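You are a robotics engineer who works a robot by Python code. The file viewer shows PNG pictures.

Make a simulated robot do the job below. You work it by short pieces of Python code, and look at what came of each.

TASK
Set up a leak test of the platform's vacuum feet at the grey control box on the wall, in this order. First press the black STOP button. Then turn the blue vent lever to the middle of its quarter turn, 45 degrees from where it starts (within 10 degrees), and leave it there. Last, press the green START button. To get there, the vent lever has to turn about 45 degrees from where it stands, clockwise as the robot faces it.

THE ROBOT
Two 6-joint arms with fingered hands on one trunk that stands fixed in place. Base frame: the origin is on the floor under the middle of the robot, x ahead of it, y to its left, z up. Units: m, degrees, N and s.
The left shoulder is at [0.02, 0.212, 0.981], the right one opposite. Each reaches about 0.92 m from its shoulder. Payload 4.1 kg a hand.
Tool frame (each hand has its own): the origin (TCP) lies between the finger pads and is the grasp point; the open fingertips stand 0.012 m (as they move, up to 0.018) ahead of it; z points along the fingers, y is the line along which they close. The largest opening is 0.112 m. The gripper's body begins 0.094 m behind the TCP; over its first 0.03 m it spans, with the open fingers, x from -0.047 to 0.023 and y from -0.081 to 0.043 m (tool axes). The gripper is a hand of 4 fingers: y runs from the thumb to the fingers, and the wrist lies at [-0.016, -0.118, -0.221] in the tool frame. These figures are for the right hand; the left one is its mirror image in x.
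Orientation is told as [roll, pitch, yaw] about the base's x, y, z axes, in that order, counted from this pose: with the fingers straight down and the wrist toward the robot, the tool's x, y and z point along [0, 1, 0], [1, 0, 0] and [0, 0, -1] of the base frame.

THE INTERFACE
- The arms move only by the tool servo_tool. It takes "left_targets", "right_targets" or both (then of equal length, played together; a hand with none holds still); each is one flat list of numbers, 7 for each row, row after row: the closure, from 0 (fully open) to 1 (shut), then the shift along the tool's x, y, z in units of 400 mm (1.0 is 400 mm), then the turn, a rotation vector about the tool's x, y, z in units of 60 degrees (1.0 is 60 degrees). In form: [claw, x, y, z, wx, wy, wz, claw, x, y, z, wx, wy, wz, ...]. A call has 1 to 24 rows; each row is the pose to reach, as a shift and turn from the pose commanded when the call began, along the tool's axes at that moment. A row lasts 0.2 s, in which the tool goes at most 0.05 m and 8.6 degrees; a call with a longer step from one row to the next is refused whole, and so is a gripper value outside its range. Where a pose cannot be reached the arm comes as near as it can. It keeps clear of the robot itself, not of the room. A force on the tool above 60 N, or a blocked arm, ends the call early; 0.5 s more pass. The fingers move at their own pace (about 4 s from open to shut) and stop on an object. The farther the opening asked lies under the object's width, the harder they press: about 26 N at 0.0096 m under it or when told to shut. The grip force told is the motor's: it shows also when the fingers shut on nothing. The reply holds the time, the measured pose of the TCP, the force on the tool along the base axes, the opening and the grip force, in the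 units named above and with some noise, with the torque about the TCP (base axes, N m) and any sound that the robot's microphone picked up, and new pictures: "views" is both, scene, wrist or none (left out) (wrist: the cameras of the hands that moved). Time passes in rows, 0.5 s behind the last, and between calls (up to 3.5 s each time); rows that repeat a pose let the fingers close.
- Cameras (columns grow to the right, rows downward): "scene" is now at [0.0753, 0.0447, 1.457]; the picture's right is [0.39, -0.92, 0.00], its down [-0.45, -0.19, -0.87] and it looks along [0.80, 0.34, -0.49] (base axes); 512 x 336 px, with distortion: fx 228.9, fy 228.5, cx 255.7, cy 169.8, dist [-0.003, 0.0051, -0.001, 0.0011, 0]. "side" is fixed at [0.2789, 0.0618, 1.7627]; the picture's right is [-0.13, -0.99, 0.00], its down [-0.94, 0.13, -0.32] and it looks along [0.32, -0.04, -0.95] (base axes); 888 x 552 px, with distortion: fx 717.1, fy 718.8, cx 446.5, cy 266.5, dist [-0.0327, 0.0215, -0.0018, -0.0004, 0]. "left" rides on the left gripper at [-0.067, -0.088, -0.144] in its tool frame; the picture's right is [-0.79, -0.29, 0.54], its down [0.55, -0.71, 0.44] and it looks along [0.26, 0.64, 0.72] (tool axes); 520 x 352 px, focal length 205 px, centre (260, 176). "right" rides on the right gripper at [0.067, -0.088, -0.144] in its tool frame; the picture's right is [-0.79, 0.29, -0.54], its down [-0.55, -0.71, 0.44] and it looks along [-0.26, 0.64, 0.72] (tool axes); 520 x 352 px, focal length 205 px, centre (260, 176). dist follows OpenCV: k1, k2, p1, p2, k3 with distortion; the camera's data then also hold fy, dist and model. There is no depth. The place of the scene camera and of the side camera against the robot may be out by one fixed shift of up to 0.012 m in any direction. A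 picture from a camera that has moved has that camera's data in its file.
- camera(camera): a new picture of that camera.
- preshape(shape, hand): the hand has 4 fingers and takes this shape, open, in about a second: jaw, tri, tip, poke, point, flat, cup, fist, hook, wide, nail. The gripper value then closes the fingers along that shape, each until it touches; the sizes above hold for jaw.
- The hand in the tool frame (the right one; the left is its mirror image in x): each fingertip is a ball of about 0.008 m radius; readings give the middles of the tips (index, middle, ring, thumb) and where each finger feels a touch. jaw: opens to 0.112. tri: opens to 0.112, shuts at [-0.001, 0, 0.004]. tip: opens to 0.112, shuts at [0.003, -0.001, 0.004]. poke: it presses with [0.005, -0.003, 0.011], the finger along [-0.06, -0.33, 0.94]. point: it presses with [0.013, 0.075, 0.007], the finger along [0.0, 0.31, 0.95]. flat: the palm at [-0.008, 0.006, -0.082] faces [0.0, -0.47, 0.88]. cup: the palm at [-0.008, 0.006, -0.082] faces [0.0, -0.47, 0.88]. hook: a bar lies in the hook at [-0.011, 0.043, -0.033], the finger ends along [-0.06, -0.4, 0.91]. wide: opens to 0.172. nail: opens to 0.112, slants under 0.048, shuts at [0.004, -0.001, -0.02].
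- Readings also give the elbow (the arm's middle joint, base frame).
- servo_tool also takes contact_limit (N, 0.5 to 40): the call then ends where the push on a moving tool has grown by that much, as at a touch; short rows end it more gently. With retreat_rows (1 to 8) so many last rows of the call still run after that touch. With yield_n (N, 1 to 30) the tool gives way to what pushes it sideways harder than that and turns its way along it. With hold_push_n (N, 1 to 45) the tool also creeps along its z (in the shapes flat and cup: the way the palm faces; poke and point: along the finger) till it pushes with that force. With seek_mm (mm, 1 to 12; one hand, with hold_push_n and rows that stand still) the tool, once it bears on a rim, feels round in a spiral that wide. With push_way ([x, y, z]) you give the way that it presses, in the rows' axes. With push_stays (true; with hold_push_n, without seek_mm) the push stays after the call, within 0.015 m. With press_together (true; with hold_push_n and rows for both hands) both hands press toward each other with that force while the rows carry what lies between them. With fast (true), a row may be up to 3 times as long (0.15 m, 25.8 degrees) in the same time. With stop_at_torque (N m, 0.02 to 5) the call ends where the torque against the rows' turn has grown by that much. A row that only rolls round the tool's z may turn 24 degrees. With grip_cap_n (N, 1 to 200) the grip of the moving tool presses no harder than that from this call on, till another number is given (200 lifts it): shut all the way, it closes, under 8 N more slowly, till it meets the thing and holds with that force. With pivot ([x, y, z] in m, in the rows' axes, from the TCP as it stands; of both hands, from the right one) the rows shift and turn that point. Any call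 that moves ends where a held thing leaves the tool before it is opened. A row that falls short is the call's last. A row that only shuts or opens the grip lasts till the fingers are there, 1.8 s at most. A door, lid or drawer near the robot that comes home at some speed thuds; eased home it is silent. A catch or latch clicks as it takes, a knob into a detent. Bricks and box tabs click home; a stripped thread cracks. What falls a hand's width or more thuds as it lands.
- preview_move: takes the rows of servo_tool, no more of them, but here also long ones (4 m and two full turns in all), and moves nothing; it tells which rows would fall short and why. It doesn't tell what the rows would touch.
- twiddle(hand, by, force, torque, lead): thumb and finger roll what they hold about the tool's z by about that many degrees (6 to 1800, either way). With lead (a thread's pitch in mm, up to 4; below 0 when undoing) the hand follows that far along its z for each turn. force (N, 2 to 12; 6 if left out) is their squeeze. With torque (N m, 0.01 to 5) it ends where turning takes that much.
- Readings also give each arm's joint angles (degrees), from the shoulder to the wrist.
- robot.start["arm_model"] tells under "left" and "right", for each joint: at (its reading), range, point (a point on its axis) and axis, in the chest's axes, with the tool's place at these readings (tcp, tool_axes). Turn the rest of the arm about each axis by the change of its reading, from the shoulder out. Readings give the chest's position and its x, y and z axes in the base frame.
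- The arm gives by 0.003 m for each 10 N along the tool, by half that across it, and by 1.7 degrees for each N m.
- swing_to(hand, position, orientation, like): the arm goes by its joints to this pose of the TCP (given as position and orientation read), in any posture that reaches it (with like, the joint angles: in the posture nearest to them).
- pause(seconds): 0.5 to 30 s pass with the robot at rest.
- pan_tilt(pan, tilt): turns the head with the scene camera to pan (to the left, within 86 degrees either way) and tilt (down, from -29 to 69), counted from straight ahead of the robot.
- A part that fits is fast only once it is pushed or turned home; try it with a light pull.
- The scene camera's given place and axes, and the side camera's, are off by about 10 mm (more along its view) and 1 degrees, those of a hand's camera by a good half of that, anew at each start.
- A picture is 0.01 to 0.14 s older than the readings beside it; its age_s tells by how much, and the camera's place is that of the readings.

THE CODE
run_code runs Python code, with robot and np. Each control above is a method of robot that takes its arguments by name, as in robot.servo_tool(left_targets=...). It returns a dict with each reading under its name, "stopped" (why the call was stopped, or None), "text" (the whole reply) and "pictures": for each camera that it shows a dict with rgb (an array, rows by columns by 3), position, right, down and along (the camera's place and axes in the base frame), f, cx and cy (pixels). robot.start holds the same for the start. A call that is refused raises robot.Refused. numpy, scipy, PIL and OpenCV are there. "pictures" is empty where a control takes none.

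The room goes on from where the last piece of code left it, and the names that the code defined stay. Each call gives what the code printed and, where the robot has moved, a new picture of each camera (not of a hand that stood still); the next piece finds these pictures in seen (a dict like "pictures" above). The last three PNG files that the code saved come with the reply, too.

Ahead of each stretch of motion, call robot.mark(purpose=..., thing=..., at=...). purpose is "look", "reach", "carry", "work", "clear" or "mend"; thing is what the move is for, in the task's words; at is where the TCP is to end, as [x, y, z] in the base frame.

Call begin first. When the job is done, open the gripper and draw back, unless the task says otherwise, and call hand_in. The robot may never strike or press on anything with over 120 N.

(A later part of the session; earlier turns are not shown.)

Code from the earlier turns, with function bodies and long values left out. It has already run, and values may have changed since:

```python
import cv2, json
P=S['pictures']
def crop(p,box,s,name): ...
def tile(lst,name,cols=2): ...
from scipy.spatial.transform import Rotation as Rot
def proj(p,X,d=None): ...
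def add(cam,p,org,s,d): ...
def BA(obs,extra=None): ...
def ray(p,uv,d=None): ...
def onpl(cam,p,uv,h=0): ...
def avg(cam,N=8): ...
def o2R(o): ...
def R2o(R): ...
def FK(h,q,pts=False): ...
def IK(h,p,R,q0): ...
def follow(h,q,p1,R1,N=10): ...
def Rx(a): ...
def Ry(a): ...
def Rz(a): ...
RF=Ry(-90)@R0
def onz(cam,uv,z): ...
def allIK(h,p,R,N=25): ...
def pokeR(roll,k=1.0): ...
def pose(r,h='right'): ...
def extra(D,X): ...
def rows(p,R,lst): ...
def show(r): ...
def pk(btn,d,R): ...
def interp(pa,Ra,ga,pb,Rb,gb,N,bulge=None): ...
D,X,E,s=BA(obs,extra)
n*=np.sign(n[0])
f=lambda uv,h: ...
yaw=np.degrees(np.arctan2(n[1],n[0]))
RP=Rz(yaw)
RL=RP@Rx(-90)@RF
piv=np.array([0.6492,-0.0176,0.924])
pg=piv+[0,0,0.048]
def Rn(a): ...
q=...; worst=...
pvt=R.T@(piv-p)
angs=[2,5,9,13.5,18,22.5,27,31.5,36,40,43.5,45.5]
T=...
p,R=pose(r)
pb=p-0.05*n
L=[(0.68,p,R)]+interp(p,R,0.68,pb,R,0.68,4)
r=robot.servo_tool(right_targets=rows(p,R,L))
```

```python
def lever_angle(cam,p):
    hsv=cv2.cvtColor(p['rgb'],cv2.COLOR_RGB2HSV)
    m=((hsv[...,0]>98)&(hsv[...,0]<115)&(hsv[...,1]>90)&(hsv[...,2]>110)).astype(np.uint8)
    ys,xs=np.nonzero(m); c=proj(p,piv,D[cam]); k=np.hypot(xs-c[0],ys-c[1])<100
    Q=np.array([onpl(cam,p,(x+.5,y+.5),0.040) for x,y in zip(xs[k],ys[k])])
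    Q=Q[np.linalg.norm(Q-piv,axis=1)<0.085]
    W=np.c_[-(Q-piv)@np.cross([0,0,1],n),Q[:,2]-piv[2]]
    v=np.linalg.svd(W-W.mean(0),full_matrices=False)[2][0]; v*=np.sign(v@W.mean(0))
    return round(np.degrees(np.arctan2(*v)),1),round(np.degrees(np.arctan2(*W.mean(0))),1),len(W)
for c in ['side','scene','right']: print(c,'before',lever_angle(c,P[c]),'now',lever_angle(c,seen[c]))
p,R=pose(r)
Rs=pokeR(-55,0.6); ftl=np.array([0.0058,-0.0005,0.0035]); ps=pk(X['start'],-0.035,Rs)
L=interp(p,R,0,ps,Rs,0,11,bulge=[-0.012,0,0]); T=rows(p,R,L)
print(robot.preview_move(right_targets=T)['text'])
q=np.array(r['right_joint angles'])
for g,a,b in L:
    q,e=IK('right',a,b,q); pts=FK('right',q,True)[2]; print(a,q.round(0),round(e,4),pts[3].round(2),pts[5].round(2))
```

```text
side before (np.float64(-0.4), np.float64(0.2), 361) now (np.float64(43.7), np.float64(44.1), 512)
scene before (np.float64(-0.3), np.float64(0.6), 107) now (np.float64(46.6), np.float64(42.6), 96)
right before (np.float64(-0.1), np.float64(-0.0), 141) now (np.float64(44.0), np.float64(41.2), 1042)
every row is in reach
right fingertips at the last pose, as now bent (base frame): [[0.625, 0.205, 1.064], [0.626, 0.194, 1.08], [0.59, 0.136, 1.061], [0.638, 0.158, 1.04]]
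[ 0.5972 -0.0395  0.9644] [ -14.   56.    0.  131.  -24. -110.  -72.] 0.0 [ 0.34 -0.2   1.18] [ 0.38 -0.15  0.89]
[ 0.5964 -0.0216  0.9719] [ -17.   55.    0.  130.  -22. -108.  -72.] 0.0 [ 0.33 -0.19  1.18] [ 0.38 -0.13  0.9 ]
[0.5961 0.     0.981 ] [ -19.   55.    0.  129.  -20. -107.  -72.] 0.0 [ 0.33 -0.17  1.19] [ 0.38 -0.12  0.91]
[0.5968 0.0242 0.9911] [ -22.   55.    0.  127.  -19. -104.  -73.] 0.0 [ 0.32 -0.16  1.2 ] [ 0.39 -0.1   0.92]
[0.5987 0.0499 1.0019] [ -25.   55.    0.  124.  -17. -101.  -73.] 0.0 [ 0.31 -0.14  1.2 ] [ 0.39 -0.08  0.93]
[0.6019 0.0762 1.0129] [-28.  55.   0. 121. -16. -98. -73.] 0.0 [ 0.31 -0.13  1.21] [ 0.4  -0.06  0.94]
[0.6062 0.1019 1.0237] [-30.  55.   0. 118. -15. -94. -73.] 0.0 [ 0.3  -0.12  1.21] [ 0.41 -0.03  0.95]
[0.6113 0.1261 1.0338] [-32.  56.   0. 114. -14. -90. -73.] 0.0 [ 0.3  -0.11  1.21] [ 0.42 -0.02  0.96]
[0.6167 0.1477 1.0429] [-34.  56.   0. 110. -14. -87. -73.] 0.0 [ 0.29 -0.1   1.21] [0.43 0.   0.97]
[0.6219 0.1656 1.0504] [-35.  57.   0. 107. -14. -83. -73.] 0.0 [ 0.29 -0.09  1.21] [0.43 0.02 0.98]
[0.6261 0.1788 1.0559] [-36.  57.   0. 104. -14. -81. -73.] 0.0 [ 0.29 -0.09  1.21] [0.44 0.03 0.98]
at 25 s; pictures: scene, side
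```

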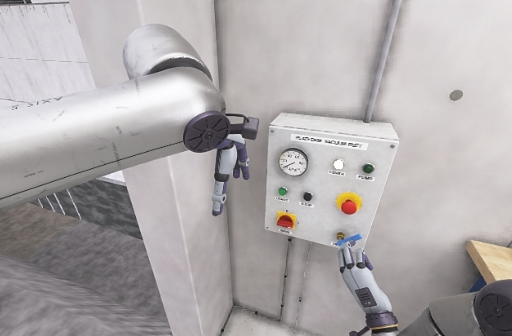

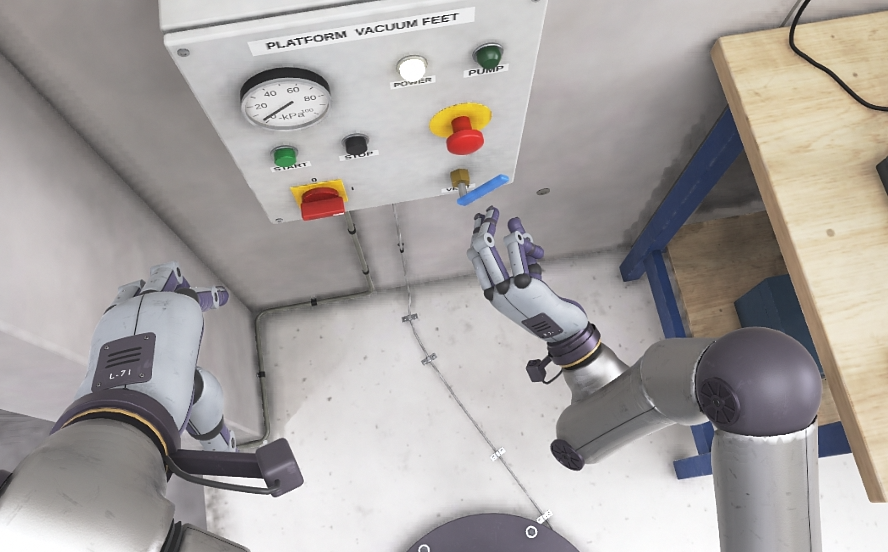

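```python
robot.mark(purpose='reach',thing='green START button',at=ps.tolist())
r=robot.preshape(shape='poke',hand='right')
r=robot.servo_tool(right_targets=T,grip_cap_n=200); show(r)
p,R=pose(r); print('tip',p+R@np.array(r['right_fingertips'][0]),'want',X['start']-0.043*n)
```

```text
t: 30.1
right_position: [0.6277, 0.1798, 1.0549]
right_orientation: [-96.2, -34.7, 106.0]
right_force: [0.1, 0.4, -0.2]
right_moment: [-0.02, -0.02, -0.02]
right_grip_width: 0.0
right_gripper_force: 0.0
right_shape: poke
right_fingertips: [[0.0068, 0.0001, 0.0023], [-0.0108, -0.0153, -0.0351], [-0.027, -0.0209, -0.0452], [0.0066, -0.0035, -0.045]]
right_joint angles: [-35.5, 57.7, 0.0, 103.5, -14.0, -81.3, -73.5]
right_elbow: [0.2913, -0.0879, 1.205]
right joints allow a turn about the tool's z of: [270.0, -70.0]
tip [0.6296 0.1843 1.0496] want [0.6293 0.1825 1.0512]
at 30 s; pictures: scene, right, side
```

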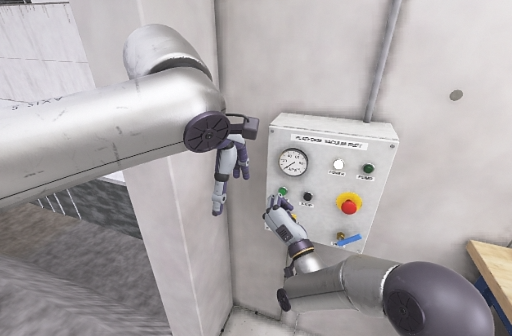

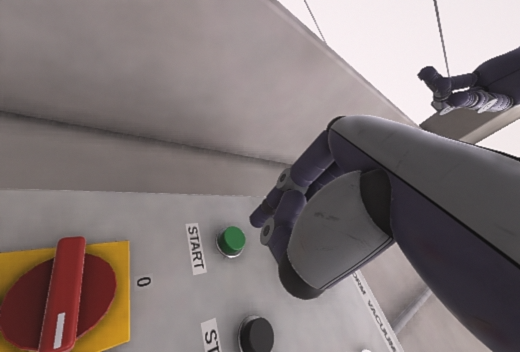

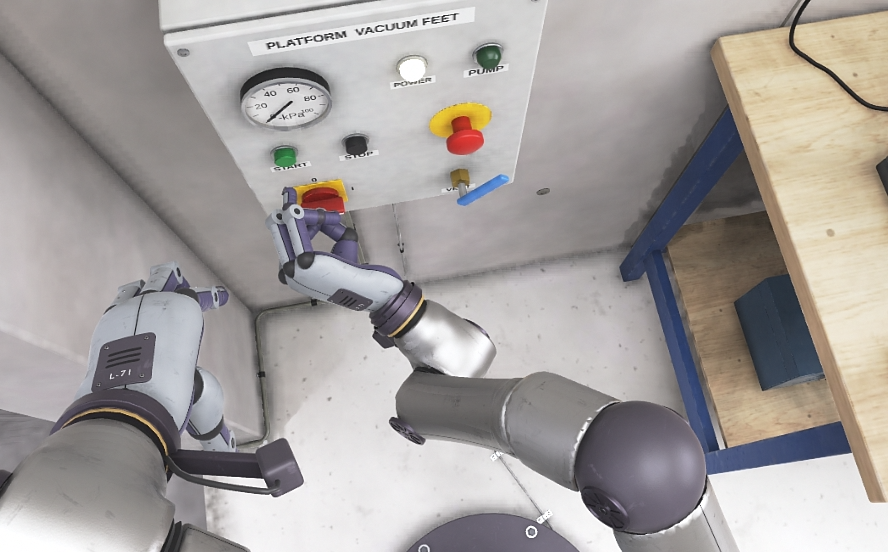

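```python
print(proj(seen['right'],X['start'],D['right']))
ds=[-0.026,-0.017,-0.010,-0.006,-0.003,-0.001,0.001,0.003,0.005,0.007,0.009,0.011]
back=[0.0,-0.025,-0.055,-0.08,-0.09]
T=rows(p,R,[(0,pk(X['start'],d,R),R) for d in ds+back])
pv=robot.preview_move(right_targets=T)['text']; print(pv)
if pv.startswith('every row'):
    robot.mark(purpose='work',thing='green START button',at=pk(X['start'],0.004,R).tolist())
    r=robot.servo_tool(right_targets=T,contact_limit=12,retreat_rows=len(back)); show(r)
```

```text
[235.3555 236.3049]
every row is in reach
right fingertips at the last pose, as now bent (base frame): [[0.574, 0.179, 1.052], [0.541, 0.15, 1.054], [0.534, 0.133, 1.063], [0.528, 0.166, 1.044]]
t: 34.7
right_position: [0.576, 0.1774, 1.0576]
right_orientation: [-96.2, -34.6, 106.5]
right_force: [-0.6, 0.7, -0.6]
right_moment: [0.01, 0.03, -0.01]
right_grip_width: 0.0
right_gripper_force: 0.0
right_shape: poke
right_fingertips: [[0.006, 0.0, 0.0047], [-0.0108, -0.0153, -0.0351], [-0.027, -0.0209, -0.0452], [0.0066, -0.0035, -0.045]]
right_joint angles: [-39.3, 54.4, 0.0, 114.0, -10.5, -88.0, -75.8]
right_elbow: [0.2726, -0.0835, 1.229]
right joints allow a turn about the tool's z of: [180.0, -70.0]
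a touch in row 13; it went on from row 14
heard: click
at 35 s; pictures: scene, right, side
```

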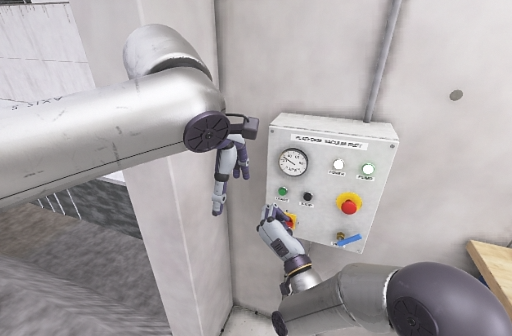

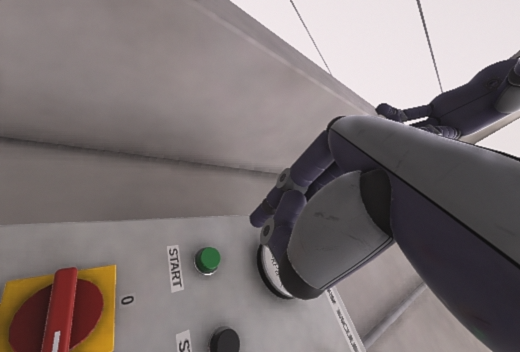

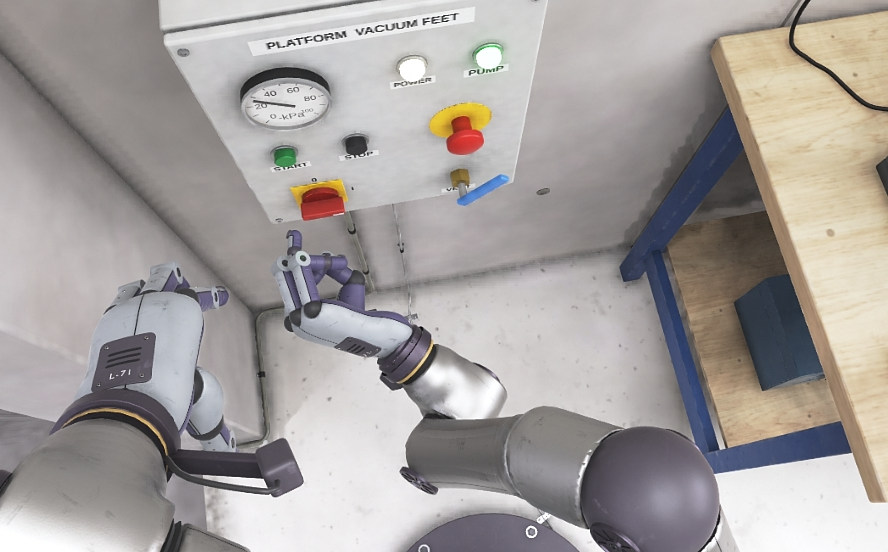

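```python
robot.mark(purpose='clear',thing='green START button',at=list(map(float,r['right_position'])))
r=robot.preshape(shape='jaw',hand='right'); show(r)
F={c:robot.camera(camera=c)['pictures'][c] for c in ['side','scene','left']}
for c in F: print(c,'before',lever_angle(c,P[c]),'now',lever_angle(c,F[c]))
tile([(P['side'],(230,20,550,240),2),(F['side'],(230,20,550,240),2)],'a.png')
```

```text
t: 36.7
right_position: [0.5762, 0.1776, 1.0576]
right_orientation: [-96.2, -34.6, 106.5]
right_force: [1.2, -0.4, -0.2]
right_moment: [0.01, -0.01, -0.03]
right_grip_width: 0.1021
right_gripper_force: 0.1
right_shape: jaw
right_fingertips: [[0.0123, 0.0617, 0.0041], [-0.011, 0.0536, 0.0048], [-0.0345, 0.0573, 0.0012], [0.0014, -0.0604, 0.0029]]
right_joint angles: [-39.3, 54.4, 0.0, 113.9, -10.6, -87.9, -75.8]
right_elbow: [0.2726, -0.0835, 1.229]
side before (np.float64(-0.4), np.float64(0.2), 361) now (np.float64(43.5), np.float64(44.2), 507)
scene before (np.float64(-0.3), np.float64(0.6), 107) now (np.float64(44.7), np.float64(44.8), 123)
left before (np.float64(-0.7), np.float64(-0.7), 187) now (np.float64(45.2), np.float64(45.2), 227)
at 37 s; pictures: scene, right, side, a.png
```

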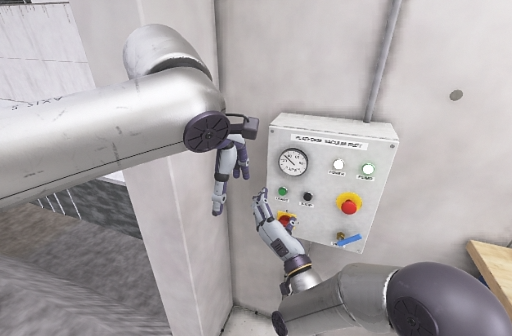

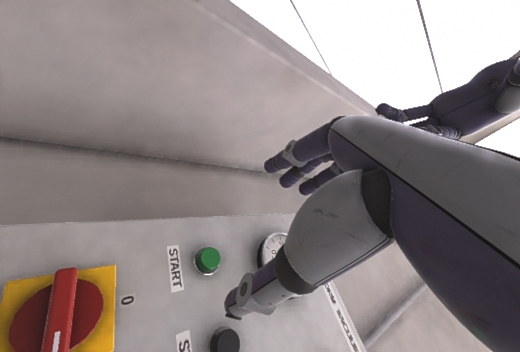

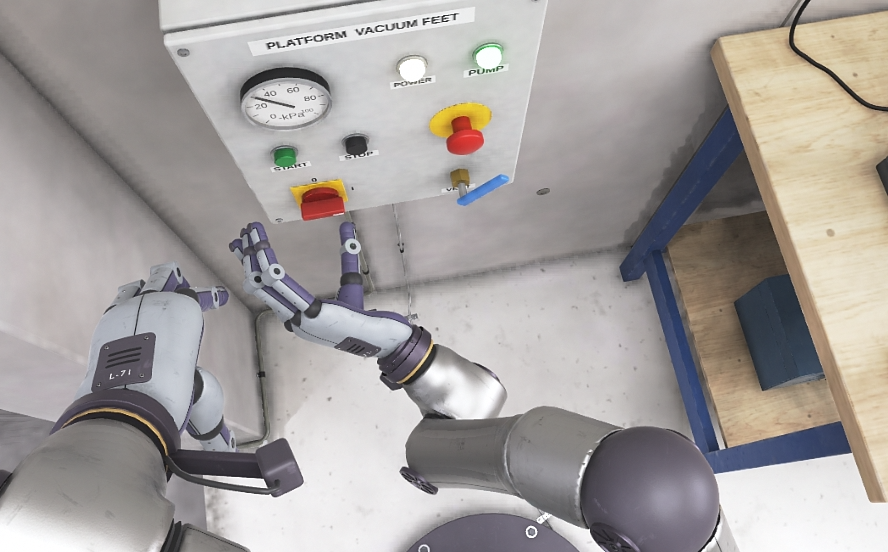

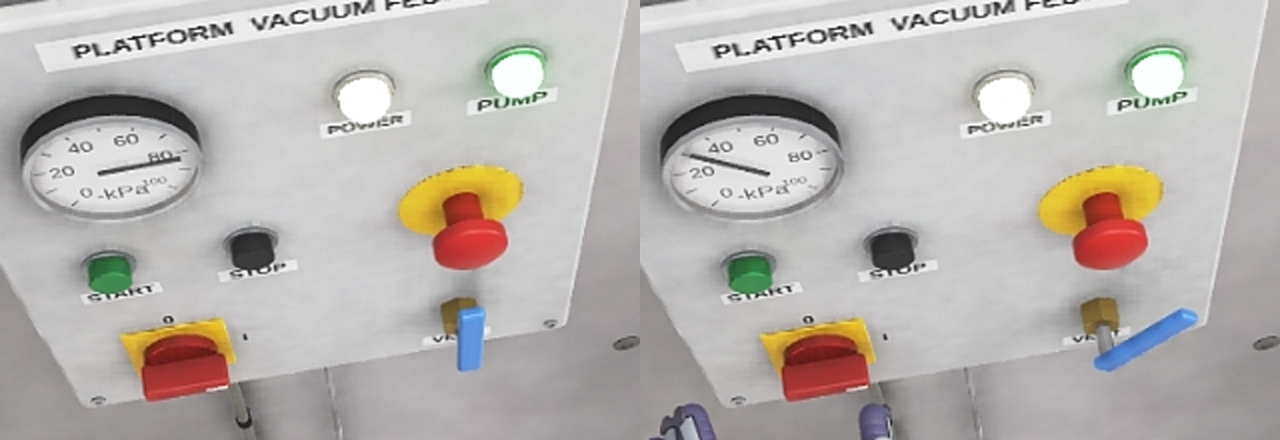

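Request:
hand_in()

```text
Handed in.
```

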